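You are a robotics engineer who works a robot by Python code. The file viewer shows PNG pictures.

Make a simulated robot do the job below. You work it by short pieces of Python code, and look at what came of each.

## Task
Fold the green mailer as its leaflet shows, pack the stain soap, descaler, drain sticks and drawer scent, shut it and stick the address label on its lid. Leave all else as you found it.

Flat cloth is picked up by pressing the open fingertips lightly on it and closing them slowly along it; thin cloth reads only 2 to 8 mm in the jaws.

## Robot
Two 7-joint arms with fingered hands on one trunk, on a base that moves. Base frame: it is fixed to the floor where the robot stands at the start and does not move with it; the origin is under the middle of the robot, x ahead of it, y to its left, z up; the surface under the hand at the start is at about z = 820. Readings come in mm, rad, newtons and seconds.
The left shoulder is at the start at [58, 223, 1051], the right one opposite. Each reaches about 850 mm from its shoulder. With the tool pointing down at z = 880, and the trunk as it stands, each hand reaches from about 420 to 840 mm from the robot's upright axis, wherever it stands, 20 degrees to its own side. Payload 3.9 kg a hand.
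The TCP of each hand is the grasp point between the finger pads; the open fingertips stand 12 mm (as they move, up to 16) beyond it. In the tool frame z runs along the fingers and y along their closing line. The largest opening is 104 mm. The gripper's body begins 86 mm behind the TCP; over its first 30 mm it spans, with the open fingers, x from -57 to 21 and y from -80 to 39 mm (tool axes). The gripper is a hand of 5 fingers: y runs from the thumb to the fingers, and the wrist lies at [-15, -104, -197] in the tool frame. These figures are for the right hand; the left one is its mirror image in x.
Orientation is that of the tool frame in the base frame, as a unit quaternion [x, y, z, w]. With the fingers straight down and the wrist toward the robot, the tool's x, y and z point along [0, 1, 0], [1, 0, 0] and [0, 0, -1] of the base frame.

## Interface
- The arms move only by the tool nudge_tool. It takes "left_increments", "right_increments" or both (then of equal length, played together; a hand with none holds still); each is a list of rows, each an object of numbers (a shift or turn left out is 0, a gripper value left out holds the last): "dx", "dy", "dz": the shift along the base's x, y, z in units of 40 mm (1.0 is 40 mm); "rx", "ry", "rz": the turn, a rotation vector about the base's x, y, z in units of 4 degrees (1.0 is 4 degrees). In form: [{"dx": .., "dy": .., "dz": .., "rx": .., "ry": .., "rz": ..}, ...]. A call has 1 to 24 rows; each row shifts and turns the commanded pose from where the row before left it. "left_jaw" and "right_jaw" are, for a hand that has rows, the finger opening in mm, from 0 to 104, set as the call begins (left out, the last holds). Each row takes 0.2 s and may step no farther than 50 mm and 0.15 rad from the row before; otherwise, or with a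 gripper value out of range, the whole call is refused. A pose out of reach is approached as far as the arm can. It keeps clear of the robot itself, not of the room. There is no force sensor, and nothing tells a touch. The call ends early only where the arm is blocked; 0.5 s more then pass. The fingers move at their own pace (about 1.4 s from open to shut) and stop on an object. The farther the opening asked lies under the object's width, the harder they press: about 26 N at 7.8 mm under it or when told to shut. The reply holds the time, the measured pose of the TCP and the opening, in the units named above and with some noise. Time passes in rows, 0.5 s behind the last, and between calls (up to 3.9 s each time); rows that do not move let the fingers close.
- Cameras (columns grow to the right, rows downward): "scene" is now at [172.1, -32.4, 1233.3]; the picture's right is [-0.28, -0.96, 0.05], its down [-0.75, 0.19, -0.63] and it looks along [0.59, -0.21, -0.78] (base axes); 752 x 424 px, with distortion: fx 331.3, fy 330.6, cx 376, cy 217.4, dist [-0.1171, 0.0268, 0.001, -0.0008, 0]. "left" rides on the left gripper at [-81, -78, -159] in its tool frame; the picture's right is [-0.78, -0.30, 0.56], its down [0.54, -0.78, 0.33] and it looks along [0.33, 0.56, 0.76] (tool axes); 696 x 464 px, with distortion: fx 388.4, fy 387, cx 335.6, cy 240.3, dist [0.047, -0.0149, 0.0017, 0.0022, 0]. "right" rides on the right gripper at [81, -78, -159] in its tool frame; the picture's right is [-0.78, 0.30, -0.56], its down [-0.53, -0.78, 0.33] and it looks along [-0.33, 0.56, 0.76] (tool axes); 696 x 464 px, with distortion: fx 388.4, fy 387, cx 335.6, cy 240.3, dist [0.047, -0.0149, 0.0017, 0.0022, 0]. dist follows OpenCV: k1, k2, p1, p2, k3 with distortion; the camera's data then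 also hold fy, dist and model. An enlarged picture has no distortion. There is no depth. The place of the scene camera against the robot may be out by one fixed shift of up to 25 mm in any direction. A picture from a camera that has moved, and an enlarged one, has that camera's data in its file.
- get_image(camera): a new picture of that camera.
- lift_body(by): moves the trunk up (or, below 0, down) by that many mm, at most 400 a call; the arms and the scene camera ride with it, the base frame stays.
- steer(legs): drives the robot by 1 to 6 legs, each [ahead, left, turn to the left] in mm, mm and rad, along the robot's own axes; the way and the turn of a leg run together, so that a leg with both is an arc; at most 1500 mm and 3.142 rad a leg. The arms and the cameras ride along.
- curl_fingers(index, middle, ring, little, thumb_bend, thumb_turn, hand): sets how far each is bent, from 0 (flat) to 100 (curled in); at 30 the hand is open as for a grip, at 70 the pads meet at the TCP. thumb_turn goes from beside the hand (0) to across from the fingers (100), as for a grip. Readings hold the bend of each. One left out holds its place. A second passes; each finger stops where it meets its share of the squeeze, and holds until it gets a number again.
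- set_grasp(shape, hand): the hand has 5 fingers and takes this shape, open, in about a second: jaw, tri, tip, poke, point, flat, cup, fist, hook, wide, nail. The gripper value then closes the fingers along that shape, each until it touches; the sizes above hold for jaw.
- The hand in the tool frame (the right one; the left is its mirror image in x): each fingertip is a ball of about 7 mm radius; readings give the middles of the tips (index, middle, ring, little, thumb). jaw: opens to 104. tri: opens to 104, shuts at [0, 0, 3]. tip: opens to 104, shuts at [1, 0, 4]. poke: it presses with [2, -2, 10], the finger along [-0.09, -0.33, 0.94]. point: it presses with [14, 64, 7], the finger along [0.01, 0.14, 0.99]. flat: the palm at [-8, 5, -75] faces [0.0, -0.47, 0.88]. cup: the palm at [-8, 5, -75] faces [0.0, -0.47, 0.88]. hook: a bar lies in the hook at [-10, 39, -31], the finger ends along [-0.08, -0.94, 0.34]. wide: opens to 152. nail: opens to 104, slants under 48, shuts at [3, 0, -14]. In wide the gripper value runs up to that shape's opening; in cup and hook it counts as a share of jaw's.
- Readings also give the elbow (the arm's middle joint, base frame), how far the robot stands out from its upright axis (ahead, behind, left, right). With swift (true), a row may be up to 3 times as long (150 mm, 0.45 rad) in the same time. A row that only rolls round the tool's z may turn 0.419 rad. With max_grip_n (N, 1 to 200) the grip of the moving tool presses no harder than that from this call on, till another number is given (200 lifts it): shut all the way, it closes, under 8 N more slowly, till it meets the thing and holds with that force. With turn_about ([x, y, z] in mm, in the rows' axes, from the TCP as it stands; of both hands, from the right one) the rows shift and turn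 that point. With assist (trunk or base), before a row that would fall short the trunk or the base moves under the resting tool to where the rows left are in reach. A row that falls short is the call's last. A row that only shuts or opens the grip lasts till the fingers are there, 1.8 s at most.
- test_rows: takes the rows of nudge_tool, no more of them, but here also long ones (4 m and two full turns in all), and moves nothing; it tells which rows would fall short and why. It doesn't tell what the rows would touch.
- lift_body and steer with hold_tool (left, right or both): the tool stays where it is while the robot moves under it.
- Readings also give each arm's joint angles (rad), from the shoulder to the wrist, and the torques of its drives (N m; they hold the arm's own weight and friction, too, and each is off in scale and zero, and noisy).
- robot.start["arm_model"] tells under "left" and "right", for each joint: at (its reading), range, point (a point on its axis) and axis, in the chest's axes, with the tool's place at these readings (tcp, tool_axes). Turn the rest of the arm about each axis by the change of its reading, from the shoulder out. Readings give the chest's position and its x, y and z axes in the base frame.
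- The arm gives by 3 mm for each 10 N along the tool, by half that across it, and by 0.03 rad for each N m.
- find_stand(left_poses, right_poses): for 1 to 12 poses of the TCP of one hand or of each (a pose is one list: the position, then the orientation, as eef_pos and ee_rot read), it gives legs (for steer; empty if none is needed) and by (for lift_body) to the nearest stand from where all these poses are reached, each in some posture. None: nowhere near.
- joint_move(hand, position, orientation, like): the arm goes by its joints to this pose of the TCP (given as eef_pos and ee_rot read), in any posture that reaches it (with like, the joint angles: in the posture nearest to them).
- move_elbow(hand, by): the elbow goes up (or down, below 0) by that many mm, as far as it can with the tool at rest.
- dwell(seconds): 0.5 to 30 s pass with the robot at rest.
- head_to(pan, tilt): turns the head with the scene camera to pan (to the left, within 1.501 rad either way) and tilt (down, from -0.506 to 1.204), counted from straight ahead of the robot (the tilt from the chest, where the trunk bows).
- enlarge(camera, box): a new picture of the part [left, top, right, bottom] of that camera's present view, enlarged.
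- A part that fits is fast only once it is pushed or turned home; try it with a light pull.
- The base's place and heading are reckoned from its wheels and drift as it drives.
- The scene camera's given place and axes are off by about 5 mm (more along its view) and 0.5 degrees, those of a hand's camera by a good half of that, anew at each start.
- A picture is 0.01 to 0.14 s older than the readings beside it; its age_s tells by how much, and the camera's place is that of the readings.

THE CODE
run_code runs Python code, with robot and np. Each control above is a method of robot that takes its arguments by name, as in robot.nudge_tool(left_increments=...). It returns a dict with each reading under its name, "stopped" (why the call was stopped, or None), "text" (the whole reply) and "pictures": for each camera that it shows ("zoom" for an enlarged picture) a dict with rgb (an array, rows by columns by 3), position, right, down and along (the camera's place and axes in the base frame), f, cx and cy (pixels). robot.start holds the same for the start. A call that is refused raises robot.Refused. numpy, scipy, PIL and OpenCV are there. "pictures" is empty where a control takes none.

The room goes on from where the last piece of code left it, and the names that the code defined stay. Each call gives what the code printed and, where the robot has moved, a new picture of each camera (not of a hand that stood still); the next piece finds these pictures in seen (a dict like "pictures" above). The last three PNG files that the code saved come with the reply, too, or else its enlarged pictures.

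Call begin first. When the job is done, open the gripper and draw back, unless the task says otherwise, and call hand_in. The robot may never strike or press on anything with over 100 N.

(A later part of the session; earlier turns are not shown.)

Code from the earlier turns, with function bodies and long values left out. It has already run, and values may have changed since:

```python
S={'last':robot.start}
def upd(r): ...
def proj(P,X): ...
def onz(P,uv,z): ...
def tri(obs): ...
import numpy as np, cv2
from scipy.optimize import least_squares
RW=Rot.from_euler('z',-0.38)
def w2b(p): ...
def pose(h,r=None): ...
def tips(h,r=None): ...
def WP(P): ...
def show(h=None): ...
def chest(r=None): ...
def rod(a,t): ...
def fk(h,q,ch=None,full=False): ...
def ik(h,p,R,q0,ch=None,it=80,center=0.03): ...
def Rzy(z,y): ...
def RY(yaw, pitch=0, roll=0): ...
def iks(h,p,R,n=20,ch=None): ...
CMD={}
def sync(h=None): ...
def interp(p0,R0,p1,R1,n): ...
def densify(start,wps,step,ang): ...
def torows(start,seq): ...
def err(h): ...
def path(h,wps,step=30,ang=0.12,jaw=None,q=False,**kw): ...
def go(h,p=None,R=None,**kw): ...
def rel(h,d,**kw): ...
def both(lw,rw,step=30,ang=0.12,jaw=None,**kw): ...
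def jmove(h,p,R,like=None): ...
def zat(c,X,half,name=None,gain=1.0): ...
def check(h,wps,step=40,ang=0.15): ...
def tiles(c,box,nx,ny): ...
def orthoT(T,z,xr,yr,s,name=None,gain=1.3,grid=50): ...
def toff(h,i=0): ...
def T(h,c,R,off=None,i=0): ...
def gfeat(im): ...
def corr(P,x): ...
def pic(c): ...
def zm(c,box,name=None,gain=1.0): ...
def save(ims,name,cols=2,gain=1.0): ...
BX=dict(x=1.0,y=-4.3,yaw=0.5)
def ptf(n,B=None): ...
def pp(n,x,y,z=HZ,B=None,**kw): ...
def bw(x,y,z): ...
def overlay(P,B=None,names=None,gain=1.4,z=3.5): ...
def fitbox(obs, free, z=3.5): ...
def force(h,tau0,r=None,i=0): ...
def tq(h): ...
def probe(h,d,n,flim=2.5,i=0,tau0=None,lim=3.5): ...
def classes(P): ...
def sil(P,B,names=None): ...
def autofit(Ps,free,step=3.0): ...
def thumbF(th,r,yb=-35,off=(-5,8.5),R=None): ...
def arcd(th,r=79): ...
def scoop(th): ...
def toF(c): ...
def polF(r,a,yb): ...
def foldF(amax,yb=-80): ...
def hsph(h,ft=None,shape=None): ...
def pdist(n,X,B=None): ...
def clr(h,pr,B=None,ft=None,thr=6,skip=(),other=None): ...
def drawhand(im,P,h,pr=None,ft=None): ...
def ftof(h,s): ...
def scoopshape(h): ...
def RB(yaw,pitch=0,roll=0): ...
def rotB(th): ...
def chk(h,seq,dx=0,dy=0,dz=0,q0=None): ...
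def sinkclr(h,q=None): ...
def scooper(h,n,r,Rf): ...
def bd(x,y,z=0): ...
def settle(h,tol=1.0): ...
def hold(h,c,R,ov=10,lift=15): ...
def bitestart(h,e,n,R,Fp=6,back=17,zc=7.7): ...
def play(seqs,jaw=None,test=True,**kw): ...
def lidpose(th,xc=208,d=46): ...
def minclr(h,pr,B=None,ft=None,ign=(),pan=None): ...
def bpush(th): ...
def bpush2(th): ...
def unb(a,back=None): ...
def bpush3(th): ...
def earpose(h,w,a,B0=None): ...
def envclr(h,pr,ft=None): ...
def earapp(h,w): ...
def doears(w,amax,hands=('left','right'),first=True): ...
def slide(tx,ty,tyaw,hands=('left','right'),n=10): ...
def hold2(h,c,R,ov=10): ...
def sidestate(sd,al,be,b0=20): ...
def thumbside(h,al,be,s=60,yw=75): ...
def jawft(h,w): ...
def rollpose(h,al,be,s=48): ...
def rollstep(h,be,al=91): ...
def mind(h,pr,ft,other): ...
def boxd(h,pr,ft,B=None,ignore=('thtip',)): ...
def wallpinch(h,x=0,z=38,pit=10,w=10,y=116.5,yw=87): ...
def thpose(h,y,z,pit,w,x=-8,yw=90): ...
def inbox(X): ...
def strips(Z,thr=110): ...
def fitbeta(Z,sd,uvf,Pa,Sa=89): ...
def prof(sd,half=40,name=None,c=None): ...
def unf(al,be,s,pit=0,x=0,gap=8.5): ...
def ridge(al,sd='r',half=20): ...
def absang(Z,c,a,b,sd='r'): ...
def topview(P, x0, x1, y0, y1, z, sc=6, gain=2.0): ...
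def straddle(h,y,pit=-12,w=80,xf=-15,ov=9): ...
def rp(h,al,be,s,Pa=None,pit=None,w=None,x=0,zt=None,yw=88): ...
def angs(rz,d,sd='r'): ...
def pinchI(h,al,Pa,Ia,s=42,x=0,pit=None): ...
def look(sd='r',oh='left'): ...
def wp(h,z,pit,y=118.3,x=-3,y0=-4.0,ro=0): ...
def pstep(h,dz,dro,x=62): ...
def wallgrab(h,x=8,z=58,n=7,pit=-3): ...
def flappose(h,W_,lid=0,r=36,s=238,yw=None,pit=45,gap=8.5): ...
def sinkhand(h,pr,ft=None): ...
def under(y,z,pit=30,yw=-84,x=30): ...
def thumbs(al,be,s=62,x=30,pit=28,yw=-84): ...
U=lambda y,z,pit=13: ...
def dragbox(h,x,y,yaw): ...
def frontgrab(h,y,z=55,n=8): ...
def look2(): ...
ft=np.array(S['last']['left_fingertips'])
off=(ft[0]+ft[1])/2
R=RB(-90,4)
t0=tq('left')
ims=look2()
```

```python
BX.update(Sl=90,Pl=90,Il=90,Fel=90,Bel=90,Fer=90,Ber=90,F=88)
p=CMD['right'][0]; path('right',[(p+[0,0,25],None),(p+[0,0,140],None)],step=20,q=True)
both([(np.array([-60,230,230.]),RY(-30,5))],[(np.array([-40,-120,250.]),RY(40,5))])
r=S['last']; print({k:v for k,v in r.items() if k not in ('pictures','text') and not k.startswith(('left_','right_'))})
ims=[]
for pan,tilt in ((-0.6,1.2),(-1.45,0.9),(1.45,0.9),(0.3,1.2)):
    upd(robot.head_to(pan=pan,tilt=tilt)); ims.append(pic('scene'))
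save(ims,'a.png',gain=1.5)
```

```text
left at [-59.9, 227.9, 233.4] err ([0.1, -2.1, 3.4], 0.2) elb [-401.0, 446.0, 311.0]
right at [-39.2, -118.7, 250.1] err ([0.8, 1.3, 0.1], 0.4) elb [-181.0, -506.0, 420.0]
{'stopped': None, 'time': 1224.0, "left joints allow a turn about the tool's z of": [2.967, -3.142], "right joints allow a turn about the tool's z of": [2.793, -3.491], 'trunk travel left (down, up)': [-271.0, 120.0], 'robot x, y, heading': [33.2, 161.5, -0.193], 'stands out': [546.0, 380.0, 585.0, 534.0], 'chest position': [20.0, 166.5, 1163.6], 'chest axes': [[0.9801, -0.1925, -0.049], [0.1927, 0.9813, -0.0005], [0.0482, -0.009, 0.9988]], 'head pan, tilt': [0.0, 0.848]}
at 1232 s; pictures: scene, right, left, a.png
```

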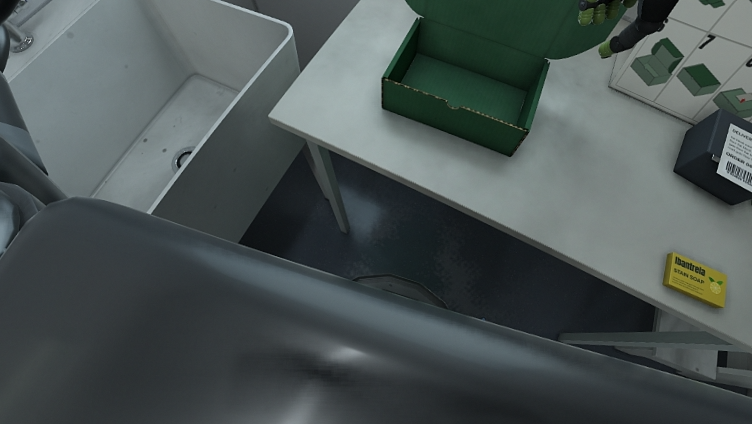

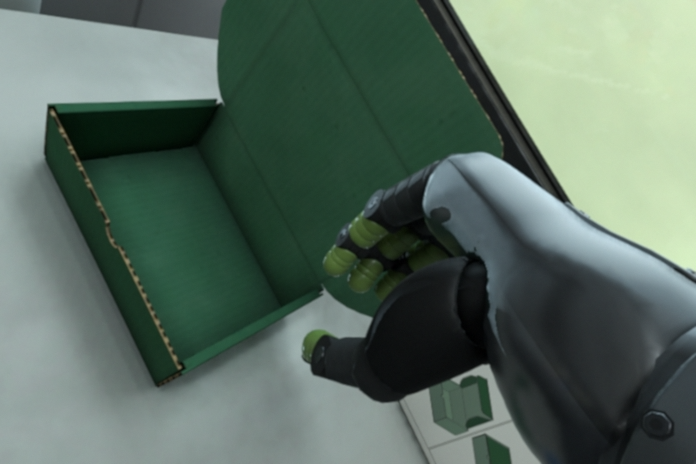

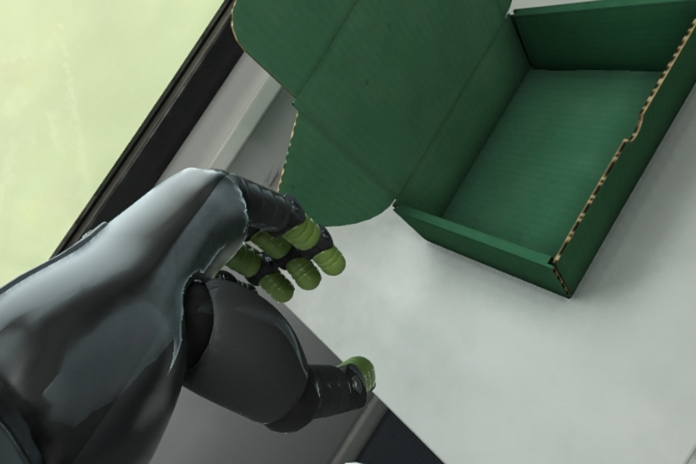

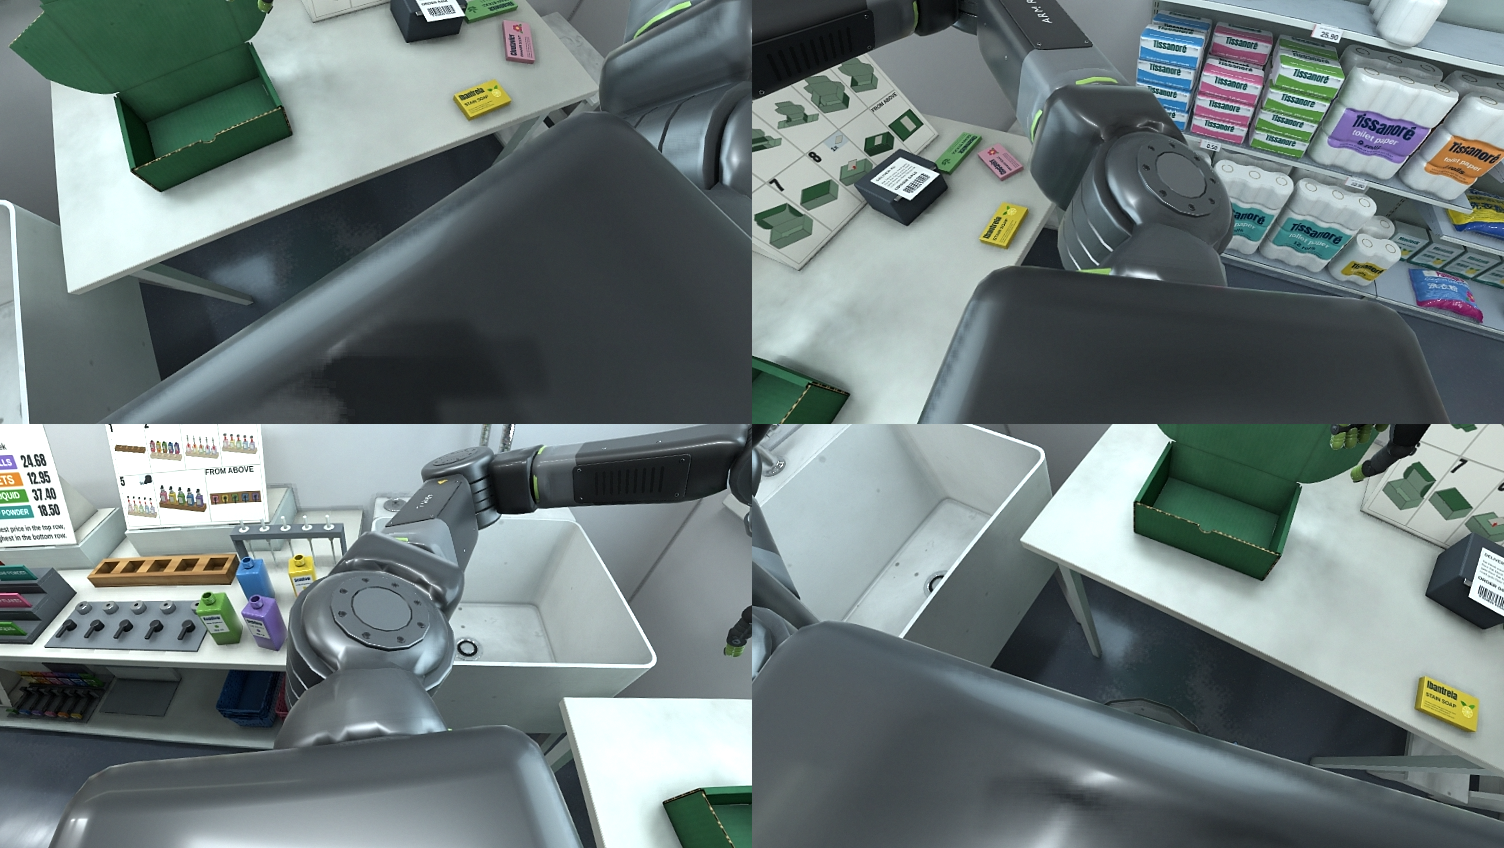

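```python
upd(robot.head_to(pan=-0.75,tilt=0.85))
go('right',np.array([-60,-330,260.]),RY(0,0),jaw=60)
go('right',np.array([-40,-440,200.]),RY(-25,0))
Ps=pic('scene'); Pr_=pic('right')
Z1=zat('scene',np.array([-130,-455,10.]),60); Z2=zat('scene',np.array([30,-580,10.]),70)
save([Ps,Pr_,Z1,Z2],'a.png',gain=1.3)
```

```text
right at [-59.9, -330.9, 259.7] err ([0.1, -0.9, -0.3], 0.5) w 60.0 elb [-298.0, -606.0, 368.0]
right at [-40.7, -440.2, 199.5] err ([-0.7, -0.2, -0.5], 0.2) w 60.0 elb [-347.0, -626.0, 332.0]
at 1237 s; pictures: scene, right, a.png
```

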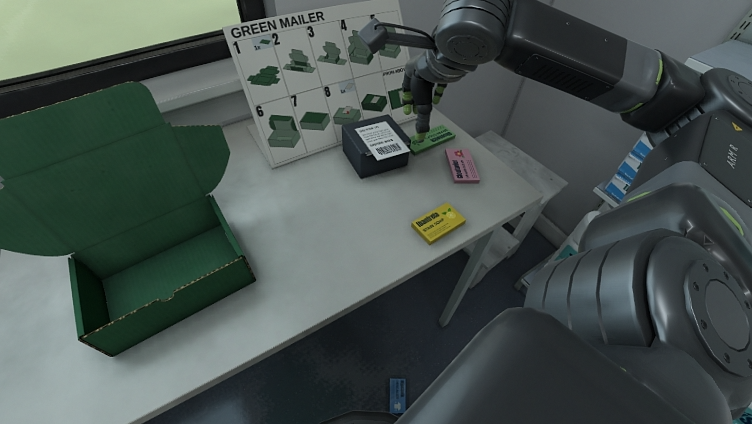

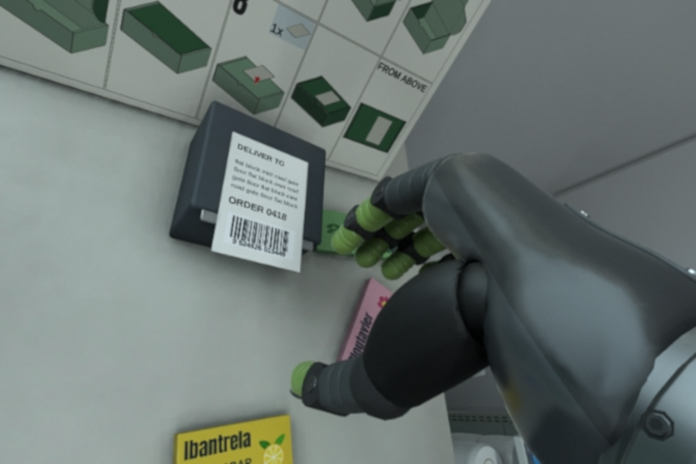

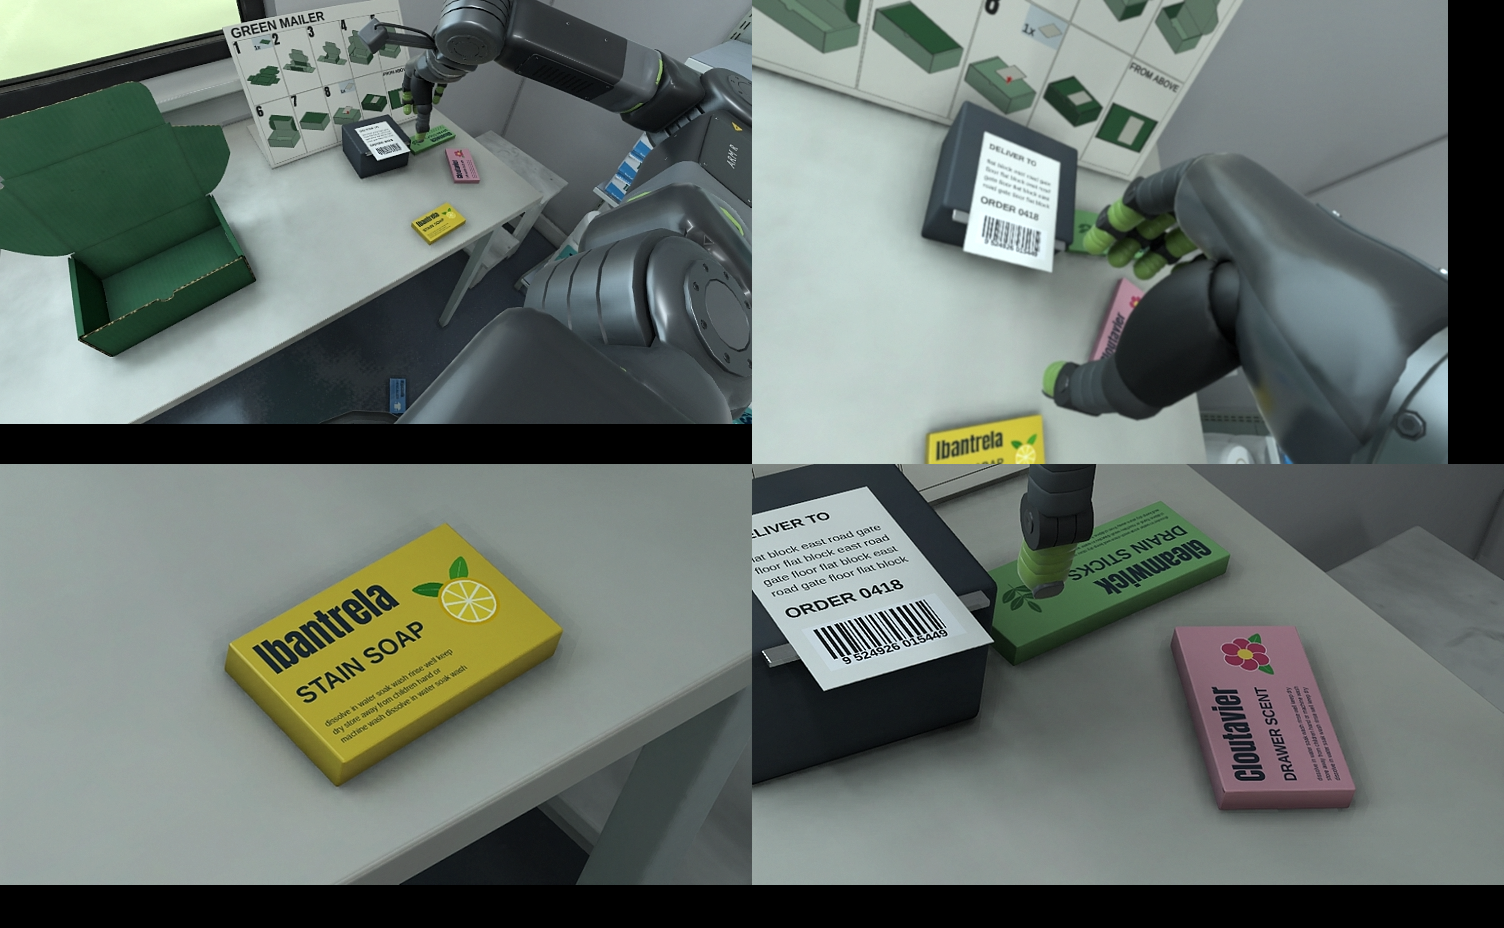

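```python
def height(Z,top,bot):
    b=onz(Z,bot,0.5); s=least_squares(lambda v:proj(Z,b+[0,0,v[0]])[0]-np.array(top,float),[15.]); return b,s.x[0]
def rect(c):
    c=np.array(c); m=c.mean(0); e1=((c[1]-c[0])+(c[2]-c[3]))/2; e2=((c[3]-c[0])+(c[2]-c[1]))/2
    return m.round(1),np.linalg.norm(e1).round(1),np.linalg.norm(e2).round(1),np.degrees(np.arctan2(e1[1],e1[0])).round(1),np.degrees(np.arctan2(e2[1],e2[0])).round(1)
print(height(Z1,(338,300),(338,322)),height(Z1,(563,166),(553,189)))
print(height(Z2,(470,328),(467,345)),height(Z2,(263,181),(263,201)),height(Z2,(479,88),(475,107)))
for hh in (18,20): print('soap',rect([onz(Z1,u,hh) for u in ((230,181),(447,58),(563,166),(338,300))]))
print('soap from right cam',onz(Pr_,(176,433),19),onz(Pr_,(289,415),19),'scene',onz(Z1,(230,181),19),onz(Z1,(447,58),19))
print('pink',rect([onz(Z2,u,15) for u in ((421,164),(546,162),(605,326),(470,328))]))
g=[onz(Z2,u,17) for u in ((409,37),(479,88),(263,181))]; print('green',rect(g+[g[0]+g[2]-g[1]]),np.round(g))
Zd=zat('scene',np.array([-260,-385,-810.]),24); save([Zd],'a.png',gain=2.5)
```

```text
(array([-153.83, -423.73,    0.5 ]), np.float64(11.02535750011861)) (array([-147.45, -518.28,    0.5 ]), np.float64(12.287177723698))
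(array([ -48.35, -574.74,    0.5 ]), np.float64(9.873617961435782)) (array([  72.42, -552.61,    0.5 ]), np.float64(11.559632930830345)) (array([  78.93, -687.77,    0.5 ]), np.float64(11.213907963507555))
soap (array([-125.5, -465.4,   18. ]), np.float64(95.2), np.float64(54.6), np.float64(-86.5), np.float64(-177.6))
soap (array([-126.6, -464.1,   20. ]), np.float64(94.8), np.float64(54.4), np.float64(-86.5), np.float64(-177.6))
soap from right cam [-101.79 -417.07   19.  ] [ -97.23 -512.15   19.  ] scene [-102.01 -416.51   19.  ] [ -95.58 -510.75   19.  ]
pink (array([ -16.8, -622.1,   15. ]), np.float64(59.4), np.float64(108.8), np.float64(-117.7), np.float64(151.6))
green (array([  96.4, -612.6,   17. ]), np.float64(49.5), np.float64(134.3), np.float64(-175.5), np.float64(92.4)) [[ 124. -678.   17.]
 [  75. -682.   17.]
 [  69. -547.   17.]]
at 1237 s; pictures: a.png
```

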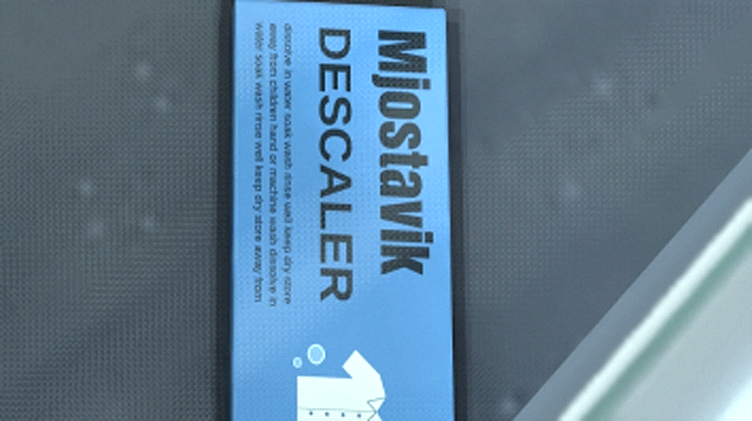

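```python
GO={'soap':dict(c=[-122.5,-469.5],w=55,L=96,hd=3.5),'pink':dict(c=[-14,-625],w=60,L=110,hd=-28.4+90),'green':dict(c=[101,-618],w=50,L=136,hd=2.4)}
def gpose(g,z,h='right',hd=None,dx=-4): return T(h,np.r_[g['c'],z],RY(g['hd'] if hd is None else hd,0),[dx if h=='right' else -dx,0,0])
def drawrect(P,g,z=12.5,gain=1.5):
    im=np.clip(P['rgb']*float(gain),0,255).astype(np.uint8).copy(); a=np.radians(g['hd']); u=np.array([np.cos(a),np.sin(a),0]); v=np.array([-u[1],u[0],0]); c=np.r_[g['c'],z]
    X=np.array([c+u*i*g['w']/2+v*j*g['L']/2 for i,j in ((1,1),(1,-1),(-1,-1),(-1,1))]); cv2.polylines(im,[(proj(P,X)*8).astype(np.int32)],True,(255,0,0),1,cv2.LINE_AA,3); return im
g=GO['soap']
path('right',[gpose(g,150),gpose(g,50)],jaw=78); settle('right')
save([drawrect(pic('right'),g),drawrect(zat('scene',np.r_[g['c'],20],60),g)],'a.png')
pl=T('right',bw(3,42,17),RB(90,0),[-4,0,0]); print(clr('right',pl,ft=jawft('right',66),thr=10)); print(ik('right',pl[0],pl[1],S['last']['right_joint angles'])[1:3])
```

```text
right at [-123.6, -463.7, 48.3] err ([-0.9, 1.8, -1.7], 0.1) w 80.3 elb [-496.0, -614.0, 266.0]
right rebased [-0.   2.7 -0.7] 0.2
base:f1tip+2,f0tip+3,thtip+3 Bel:f1+7 Sl:f1+8 Il:f1+1,f2+8,f0+8 table:f1tip+6
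(np.float64(9.972539568673946e-06), 0.507905019659288)
at 1241 s; pictures: scene, right, a.png
```

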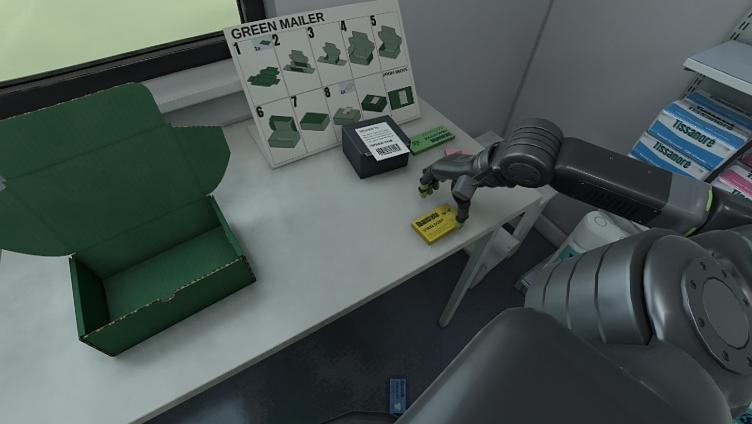

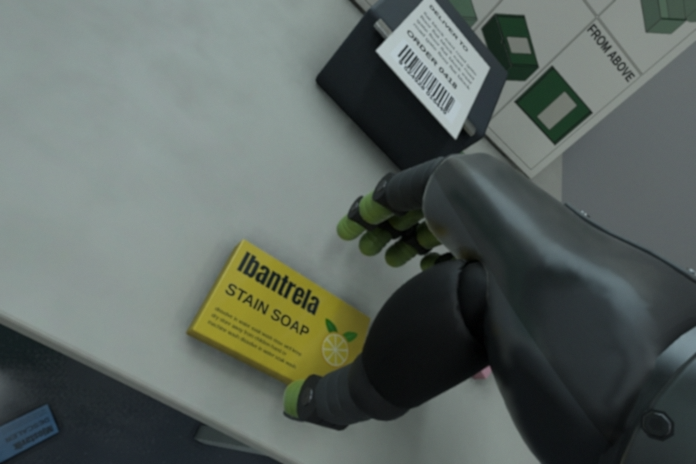

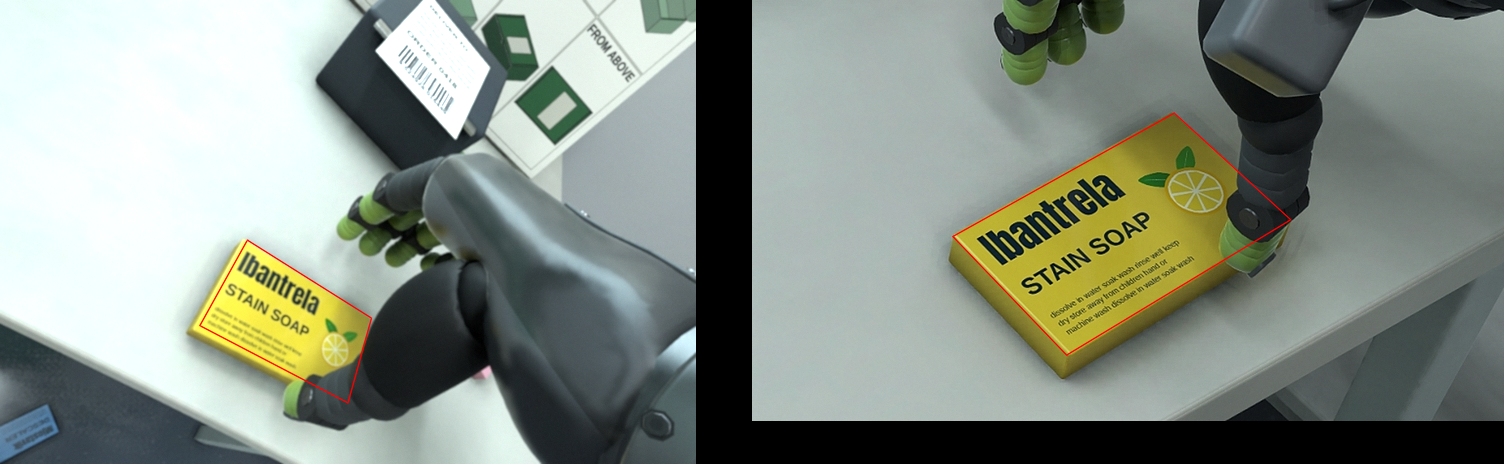

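```python
g.update(c=[-124,-469],w=58)
def pick(g,h='right',n=10,z=13.2,hd=None,dx=-4):
    t0=tq(h); path(h,[gpose(g,z,h,hd,dx)],step=8,q=True); print('F',force(h,t0,i=1).round(1),tips(h)[:,2].round(1))
    path(h,[(None,None)]*2,jaw=g['w']+6,q=True); r=path(h,[(None,None)]*5,jaw=0,max_grip_n=n); print(r[h+'_fingertips'])
    rel(h,(0,0,12),step=4,q=True); r=rel(h,(0,0,40),step=12)
pick(g)
```

```text
F [ 2.6  0.  -3.4] [10.2 10.2 14.1 27.6 11.1]
right at [-125.0, -469.1, 14.3] err ([-0.8, -4.1, 1.1], 0.2) w 50.0 elb [-497.0, -616.0, 265.0]
[[6.5, 30.8, 4.4], [-11.0, 30.0, 3.6], [-27.2, 30.7, -0.5], [-42.2, 40.0, -11.4], [0.2, -34.9, 3.0]]
right at [-125.5, -467.8, 66.1] err ([-1.3, -2.8, 0.9], 0.2) w 50.0 elb [-504.0, -614.0, 267.0]
at 1248 s; pictures: scene, right
```

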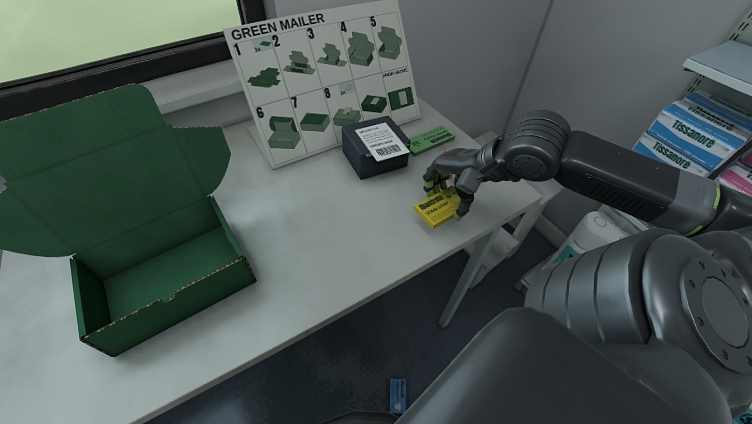

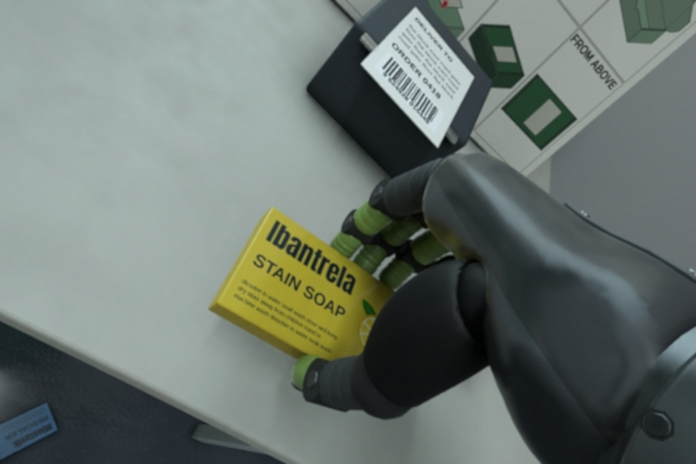

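```python
import inspect
print(pose('right'), pose('left'))
print(BX, GO)
```

```text
(array([-125.53, -467.83,   66.1 ]), Rotation.from_matrix(array([[-0.06,  1.  ,  0.  ],
                            [ 1.  ,  0.06,  0.  ],
                            [ 0.  ,  0.  , -1.  ]]))) (array([-61.74, 227.64, 232.7 ]), Rotation.from_matrix(array([[ 0.5 ,  0.86,  0.08],
                            [ 0.87, -0.5 , -0.04],
                            [ 0.  ,  0.09, -1.  ]])))
{'x': 4.1, 'y': 10.2, 'yaw': 4.3, 'F': 88, 'Wl': -3.5, 'B': 86.5, 'lid': -7.1, 'Bel': 90, 'Ber': 90, 'Fel': 90, 'Fer': 90, 'Pr': 90, 'Ir': 90, 'Sr': 90, 'Sl': 90, 'Pl': 90, 'Il': 90} {'soap': {'c': [-124, -469], 'w': 58, 'L': 96, 'hd': 3.5}, 'pink': {'c': [-14, -625], 'w': 60, 'L': 110, 'hd': 61.6}, 'green': {'c': [101, -618], 'w': 50, 'L': 136, 'hd': 2.4}}
at 1248 s; pictures: none, as the robot has not moved
```

```python
sync('right')
p,R=pose('right')
path('right',[(p+[0,0,75],R)])
r=upd(robot.head_to(pan=-0.15,tilt=0.85))
print(S['last']['right_fingertips'], [k for k in S['last'].keys()])
print(S['last'].get('right_gripper_width'), S['last']['right_joint angles'])
Ps=pic('scene'); save([overlay(Ps), pic('right')['rgb']],'a.png',cols=1,gain=1.0)
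```

```text
right at [-125.6, -467.3, 137.3] err ([-0.1, 0.5, -3.8], 0.1) w 50.0 elb [-494.0, -617.0, 270.0]
[[6.5, 30.8, 4.4], [-11.0, 30.0, 3.6], [-27.2, 30.7, -0.5], [-41.4, 40.7, -12.2], [-0.4, -35.8, 2.7]] ['stopped', 'text', 'time', 'left_eef_pos', 'left_ee_rot', 'left_grip_width', 'left_shape', 'left_bend', 'left_fingertips', 'left_joint angles', 'left_joint torques', 'left_elbow', 'right_eef_pos', 'right_ee_rot', 'right_grip_width', 'right_shape', 'right_bend', 'right_fingertips', 'right_joint angles', 'right_joint torques', 'right_elbow', 'trunk travel left (down, up)', 'robot x, y, heading', 'stands out', 'chest position', 'chest axes', 'head pan, tilt', 'pictures']
None [2.035, 2.089, -1.815, 2.393, 1.237, -1.21, 0.469]
at 1251 s; pictures: scene, right, a.png
```

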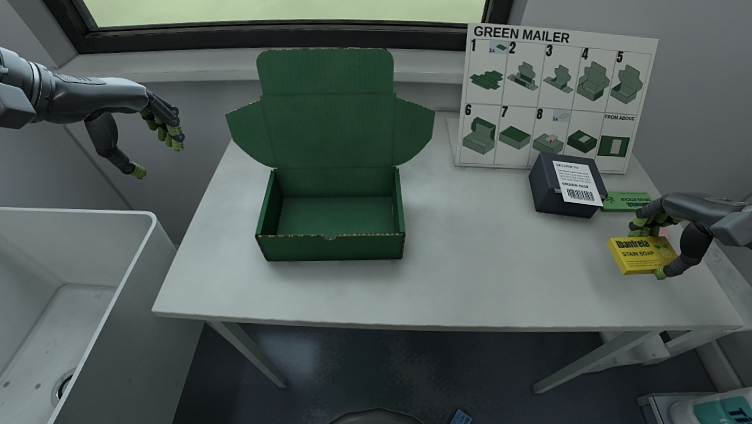

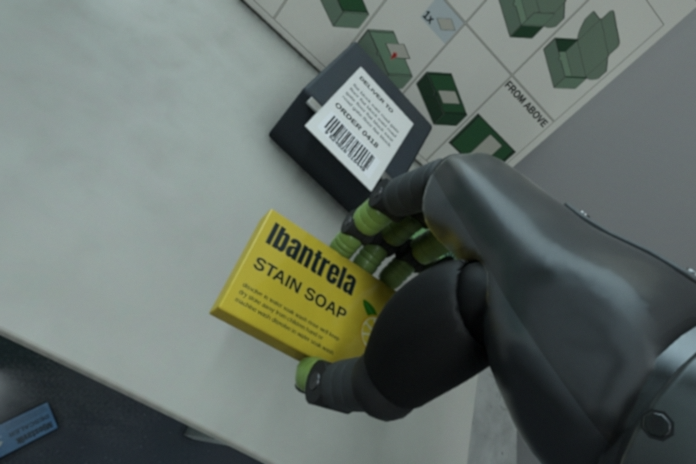

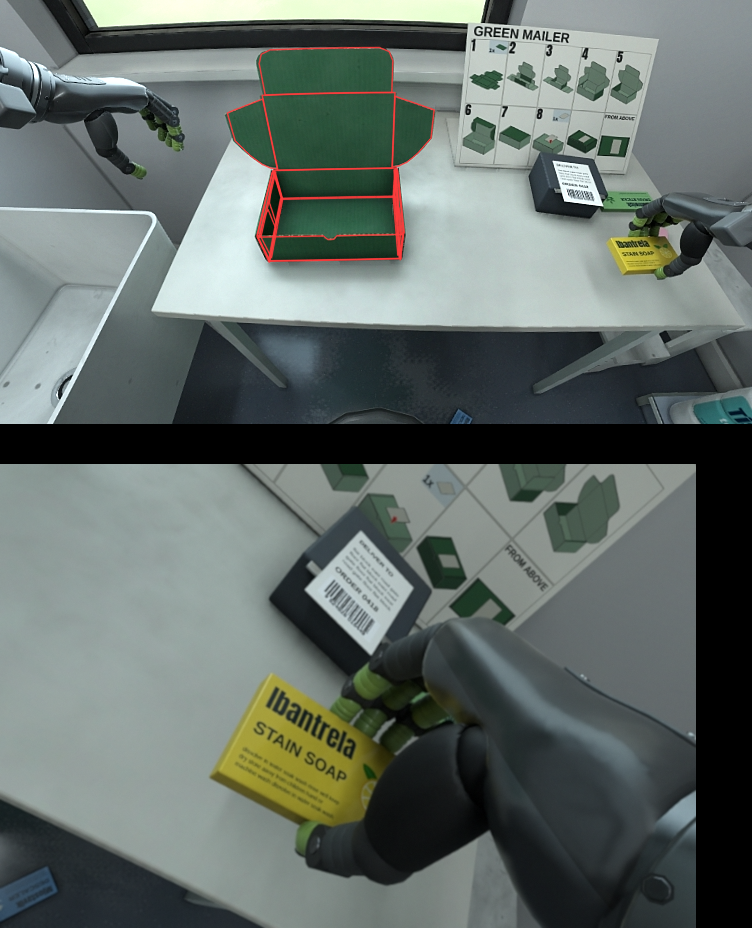

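```python
Pr=pic('right'); Ps=pic('scene')
p,R=pose('right')
for a,b in [((272,209),(609,238)),((210,311),(624,269))]:
    X,e=tri([(Pr,a),(Ps,b)]); print(X.round(1),e,R.inv().apply(X-p).round(1))
for z in (p[2]-1,):
    for a in [(272,209),(210,311),(355,251),(297,354)]:
        X=onz(Pr,a,z); print(R.inv().apply(X-p).round(1))
tgt=T('right',bw(3,34,17),RB(90,0),[-4,0,0]); up=T('right',bw(3,34,140),RB(90,0),[-4,0,0])
mid=(np.array([-90,-230,160.]),RY(50,0))
print(tgt[0])
check('right',[mid,up,tgt])
for w in (56,66): print(clr('right',tgt,ft=jawft('right',w),thr=12,other=pose('left')))
print(clr('right',up,ft=jawft('right',56),thr=30,other=pose('left')))
print(clr('right',mid,ft=jawft('right',56),thr=60,other=pose('left')))
```

```text
[-100.  -418.8  139.3] [0.2, 0.2] [48.4 29.  -1.1]
[-157.5 -418.6  142.1] [2.9, 2.9] [ 52.3 -28.4  -4. ]
[48.  30.3  1.1]
[ 50.7 -29.7   1. ]
[-4.2 38.1  1. ]
[  6.8 -28.3   1. ]
[ 0.55 44.03 17.  ]
 ok margin 0.04 lowest elbow 209 q [ 1.21  0.3  -1.28  1.32  1.49 -1.06 -0.59]
base:f1tip+2,f0tip+3,thtip+3 Il:f1+12 table:f1tip+6
base:f1tip+2,f0tip+3,thtip+3 Il:f1+9 table:f1tip+6
at 1251 s; pictures: none, as the robot has not moved
```

```python
tgt=T('right',bw(3,34,17.5),RB(90,0),[2,0,0]); up=T('right',bw(3,34,120),RB(90,0),[2,0,0])
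path('right',[mid,(up[0]+[0,0,20],up[1]),up])
settle('right')
upd(robot.head_to(pan=0,tilt=0.85))
print(S['last']['right_joint angles'])
```

```text
right at [7.5, 45.6, 118.6] err ([1.0, 1.2, -1.4], 0.3) w 50.1 elb [-94.0, -337.0, 338.0]
right rebased [ 1.   1.2 -1.3] 0.3
[1.676, 0.349, -1.676, 1.386, 1.953, -0.918, -0.548]
at 1258 s; pictures: scene, right
```

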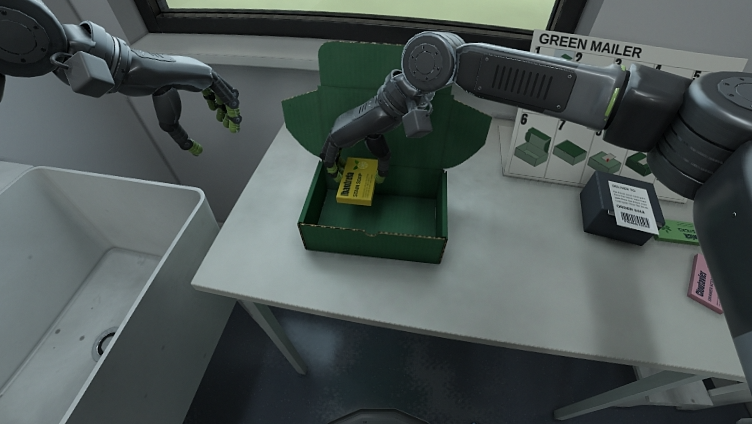

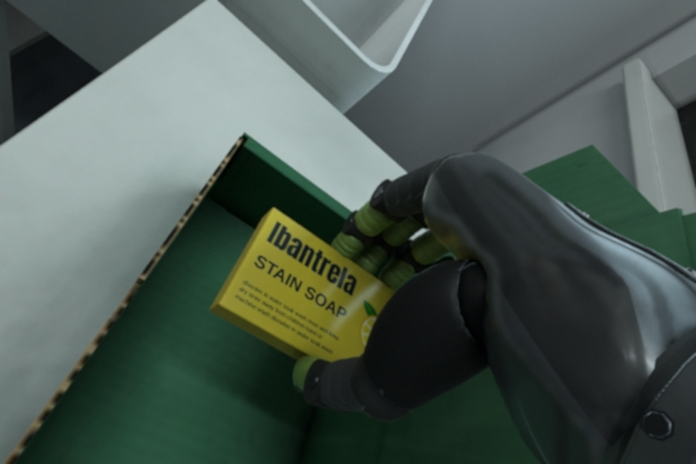

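```python
path('right',[(tgt[0]+[0,0,25],tgt[1])],step=20); settle('right')
path('right',[tgt],step=8)
print(tips('right').round(1))
path('right',[(None,None)]*4,jaw=68)
path('right',[(tgt[0]+[0,0,25],tgt[1]),(tgt[0]+[0,0,130],tgt[1])],step=20,max_grip_n=200)
```

```text
right at [5.3, 41.8, 44.1] err ([-1.3, -2.6, 1.6], 0.1) w 49.6 elb [-94.0, -338.0, 301.0]
right rebased [-1.1 -2.9  1.7] 0.1
right at [6.5, 44.8, 17.4] err ([0.0, 0.3, -0.1], 0.1) w 50.2 elb [-95.0, -326.0, 285.0]
[[-0.8 75.8 12.7]
 [15.3 75.6 13.8]
 [30.6 77.7 17.2]
 [44.8 88.5 29.5]
 [ 7.2 10.2 14.6]]
right at [6.9, 44.7, 17.3] err ([0.4, 0.3, -0.2], 0.1) w 68.2 elb [-95.0, -326.0, 285.0]
right at [6.5, 45.8, 146.2] err ([-0.1, 1.3, -1.3], 0.1) w 68.2 elb [-96.0, -337.0, 359.0]
at 1265 s; pictures: scene, right
```

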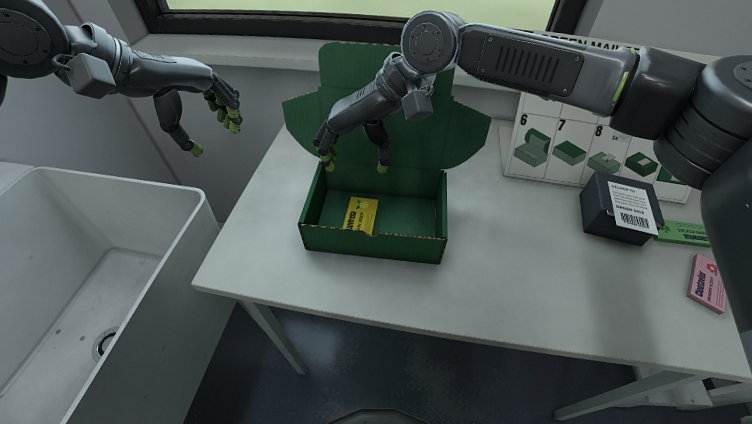

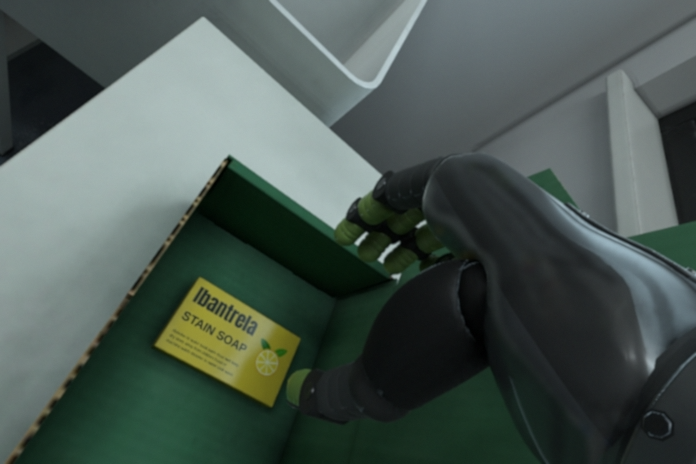

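```python
L=S['last']
for k in ['trunk travel left (down, up)','robot x, y, heading','stands out','chest position','chest axes']: print(k,L[k], robot.start.get(k))
am=robot.start['arm_model']['right']
print(am)
q=np.array(L['right_joint angles'])
out=fk('right',q,full=True); print(out)
```

```text
trunk travel left (down, up) [-266.0, 126.0] [-175.0, 216.0]
robot x, y, heading [33.2, 161.5, -0.193] [-3.1, 0.6, 0.0]
stands out [575.0, 385.0, 586.0, 383.0] [580.0, 424.0, 343.0, 615.0]
chest position [21.8, 167.4, 1152.0] [19.8, -2.3, 1056.7]
chest axes [[0.9795, -0.1925, -0.0588], [0.1927, 0.9813, -0.0013], [0.058, -0.01, 0.9983]] [[0.9858, 0.0003, -0.1678], [0.0, 1.0, 0.0018], [0.1678, -0.0017, 0.9858]]
{'at': [0.1885, 1.79699, 0.75957, 2.12738, -1.35141, 1.5776, -2.43997], 'range': [[-1.15192, 2.96706], [-0.40143, 2.56563], [-2.56563, 2.56563], [0.03491, 2.51327], [-2.86234, 2.86234], [-2.00713, 2.00713], [-3.00197, 3.00197]], 'point': [[38.5, -151.7, 0.7], [38.5, -221.2, 0.8], [34.3, -316.9, 22.7], [36.3, -537.2, 89.5], [92.1, -489.5, 155.6], [198.9, -356.5, 270.4], [238.9, -356.7, 232.6]], 'axis': [[-0.0003, -1.0, 0.0017], [-0.9821, 0.0, -0.1885], [-0.0426, -0.9741, 0.222], [-0.8094, 0.1639, 0.5639], [0.5198, 0.6467, 0.5581], [-0.4428, 0.7627, -0.4714], [0.727, -0.0023, -0.6867]], 'slides': [False, False, False, False, False, False, False], 'tcp': [334.9, -342.1, 93.4], 'tool_axes': [[0.0005, 1.0, -0.0028], [0.9859, 0.0, 0.1673], [0.1673, -0.0028, -0.9859]]}
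(array([  3.44,  47.43, 147.06]), array([[-1.  , -0.07,  0.  ],
       [-0.07,  1.  , -0.  ],
       [-0.  , -0.  , -1.  ]]), array([[-435.14, -230.73,  330.64],
       [-422.28, -299.03,  330.87],
       [-325.66, -314.85,  339.32],
       [ -96.81, -331.86,  357.67],
       [ -44.87, -247.88,  354.78],
       [  25.82,  -55.08,  344.59],
       [  23.44,  -22.13,  300.58]]), array([[ 0.18, -0.98,  0.  ],
       [ 0.09,  0.01, -1.  ],
       [ 0.98, -0.16,  0.09],
       [-0.07,  0.08,  0.99],
       [ 0.34,  0.94, -0.05],
       [ 0.89, -0.34, -0.3 ],
       [-0.04,  0.6 , -0.8 ]]))
at 1265 s; pictures: none, as the robot has not moved
```

```python
import time
D=w2b(np.array([-260,-385,-820.])); print(D)
def fs(pb,Rb,h='right'):
    t=time.time()
    r=robot.find_stand(**{h+'_poses':[list(map(float,pb))+list(map(float,Rb.as_quat()))]})
    return {k:v for k,v in r.items() if k in('legs','by')}, r['text'][:200], round(time.time()-t,1)
for z,pit in [(150,0),(120,0),(120,-28),(100,-28),(80,-28),(100,-45),(100,-15)]:
    Rb=RW*RY(-20,pit)
    print(z,pit,fs([D[0],D[1],z],Rb), (Rb.apply([-15,-104,-197])).round())
```

```text
[ 135.74 -197.1     0.  ]
150 0 ({'legs': [], 'by': -200.0}, 'legs: []\nby: -200.0', 0.2) [-88.  58. 197.]
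120 0 ({'legs': [[-150.0, -150.0, 0.0], [0.0, 0.0, 0.524]], 'by': -200.0}, 'legs: [[-150.0, -150.0, 0.0], [0.0, 0.0, 0.524]]\nby: -200.0', 0.2) [-88.  58. 197.]
120 -28 ({'legs': [], 'by': -200.0}, 'legs: []\nby: -200.0', 0.1) [-10. -12. 223.]
100 -28 ({'legs': [[-150.0, -300.0, 0.0], [0.0, 0.0, 1.047]], 'by': -200.0}, 'legs: [[-150.0, -300.0, 0.0], [0.0, 0.0, 1.047]]\nby: -200.0', 0.1) [-10. -12. 223.]
80 -28 ({'legs': None, 'by': None}, 'legs: None\nby: None', 0.2) [-10. -12. 223.]
100 -45 ({'legs': None, 'by': None}, 'legs: None\nby: None', 0.1) [ 39. -55. 213.]
100 -15 ({'legs': None, 'by': None}, 'legs: None\nby: None', 0.1) [-47.  22. 217.]
at 1265 s; pictures: scene
```

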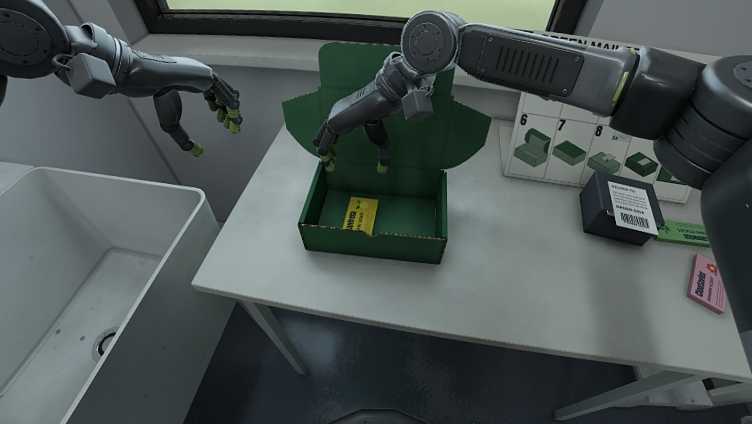

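```python
wps=[(np.array([-40,-100,190.]),RY(65,0)),(np.array([-120,-400,180.]),RY(10,0)),(np.array([-280,-620,150.]),RY(-45,0))]
check('right',wps)
path('right',wps,step=40)
upd(robot.head_to(pan=-1.0,tilt=1.15))
print(S['last']['right_joint angles'])
```

```text
unreachable at 12 [-142.86 -431.43  175.71] 6.6 [ 1.46  2.05 -1.26  2.48  1.38 -1.08  0.68]
Traceback (most recent call last):
  File "code197", line 3, in <module>
    path('right',wps,step=40)
    ~~~~^^^^^^^^^^^^^^^^^^^^^
RuntimeError: would fall short: [('right hand would fall short', 'row 15, 16, 17 (row 15: joint 4 at its end (1 is at the shoulder); short by 35.0 mm and 0.122 rad; another posture of the arm reaches the last pose; with assist the robot looks for a place from which the rows are in reach)')]
at 1265 s; pictures: scene
```

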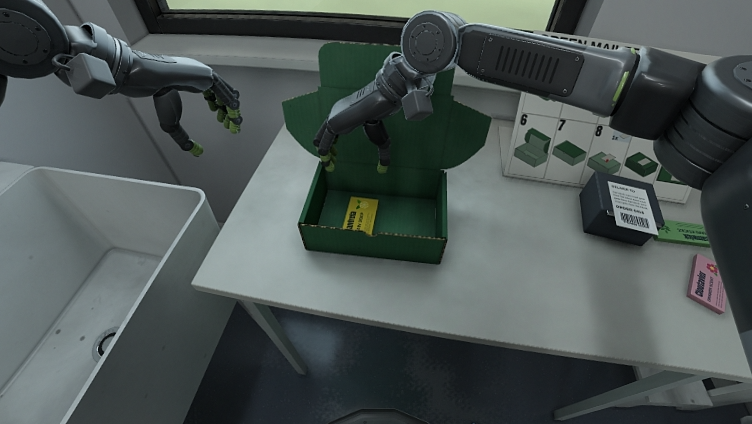

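```python
wps=[(np.array([-30,-100,170.]),RY(65,10)),(np.array([-60,-330,130.]),RY(20,15))]
check('right',wps)
path('right',wps,step=40)
ims=[];PP=[]
for pan,tilt in [(-0.9,1.2),(-1.5,1.1),(-1.5,0.5)]:
    upd(robot.head_to(pan=pan,tilt=tilt)); P=pic('scene'); PP.append(P); ims.append(P['rgb'])
save(ims,'a.png',cols=1,gain=1.4)
print(S['last']['right_joint angles'])
```

```text
ok margin 0.02 lowest elbow 312 q [ 1.18  1.73 -1.32  2.47  0.72 -0.72  0.99]
right at [-56.9, -329.2, 130.0] err ([3.1, 0.8, 0.0], 0.2) w 68.3 elb [-387.0, -630.0, 317.0]
[1.768, 1.712, -1.848, 2.475, 0.777, -0.808, 0.904]
at 1273 s; pictures: scene, right, a.png
```

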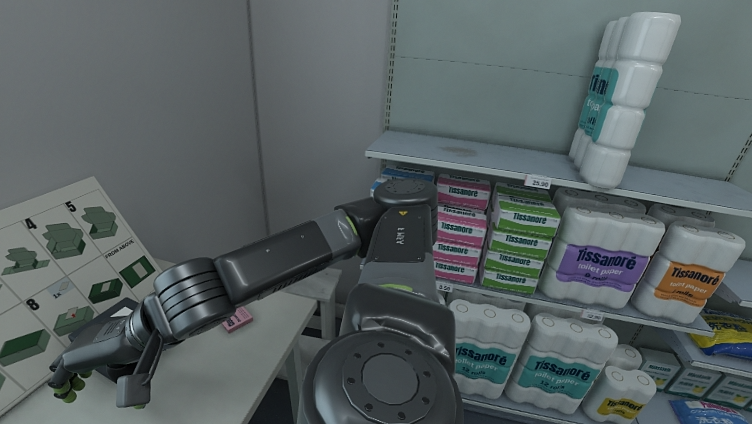

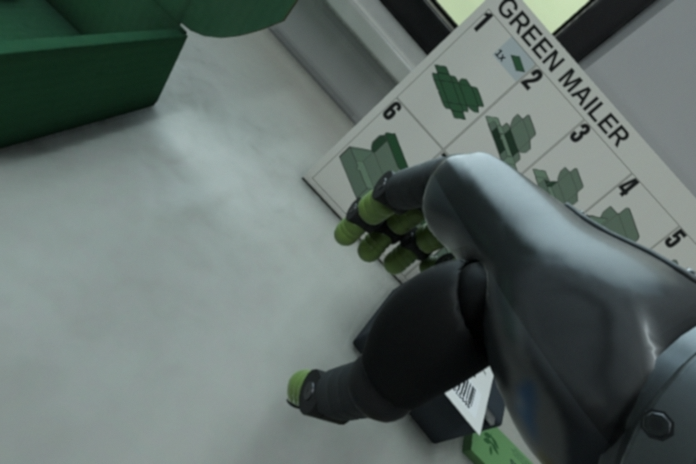

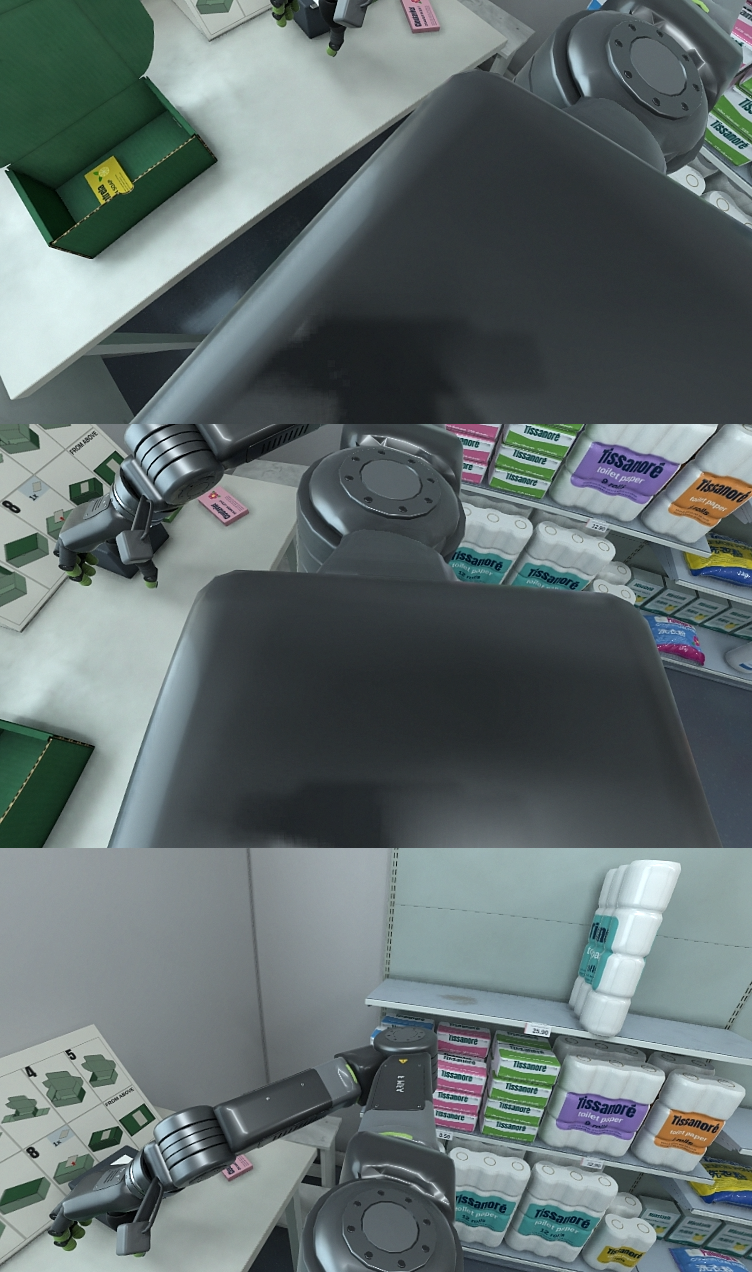

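```python
P=PP[2]
for uv in [(452,408),(600,424),(365,152),(752,212),(440,283),(712,335)]:
    print(uv,[onz(P,uv,z).round() for z in (-700,-400,0)])
print(chest())
def trypath(h,wps,q0=None,step=40,verbose=False):
    cur=CMD[h]; seq=densify(cur,wps,step,0.15)
    q=np.array(S['last'][h+'_joint angles']) if q0 is None else q0
    out=[]
    for p,R in seq:
        res=ik(h,p,R,q,it=25,center=0.01)
        out.append(res); q=res[0]
    return seq,out
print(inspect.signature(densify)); print(ik('right',*pose('right'),np.array(S['last']['right_joint angles'])))
```

```text
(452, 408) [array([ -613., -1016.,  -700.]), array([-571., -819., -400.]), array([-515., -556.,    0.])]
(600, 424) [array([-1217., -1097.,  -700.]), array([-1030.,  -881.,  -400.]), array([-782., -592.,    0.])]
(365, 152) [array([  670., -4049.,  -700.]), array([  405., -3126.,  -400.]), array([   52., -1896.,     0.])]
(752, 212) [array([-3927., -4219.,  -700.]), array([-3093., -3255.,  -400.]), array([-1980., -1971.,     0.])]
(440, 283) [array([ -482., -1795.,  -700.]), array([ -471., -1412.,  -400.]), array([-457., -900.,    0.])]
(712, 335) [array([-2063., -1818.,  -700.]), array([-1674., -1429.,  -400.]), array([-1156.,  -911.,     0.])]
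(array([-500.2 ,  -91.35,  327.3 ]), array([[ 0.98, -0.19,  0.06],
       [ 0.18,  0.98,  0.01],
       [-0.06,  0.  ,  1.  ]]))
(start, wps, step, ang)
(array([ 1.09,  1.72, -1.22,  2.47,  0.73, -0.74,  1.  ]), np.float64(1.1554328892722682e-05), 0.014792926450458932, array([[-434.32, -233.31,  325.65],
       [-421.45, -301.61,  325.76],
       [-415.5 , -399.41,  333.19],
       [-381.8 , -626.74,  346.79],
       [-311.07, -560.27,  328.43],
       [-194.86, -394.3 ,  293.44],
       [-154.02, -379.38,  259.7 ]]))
at 1273 s; pictures: none, as the robot has not moved
```

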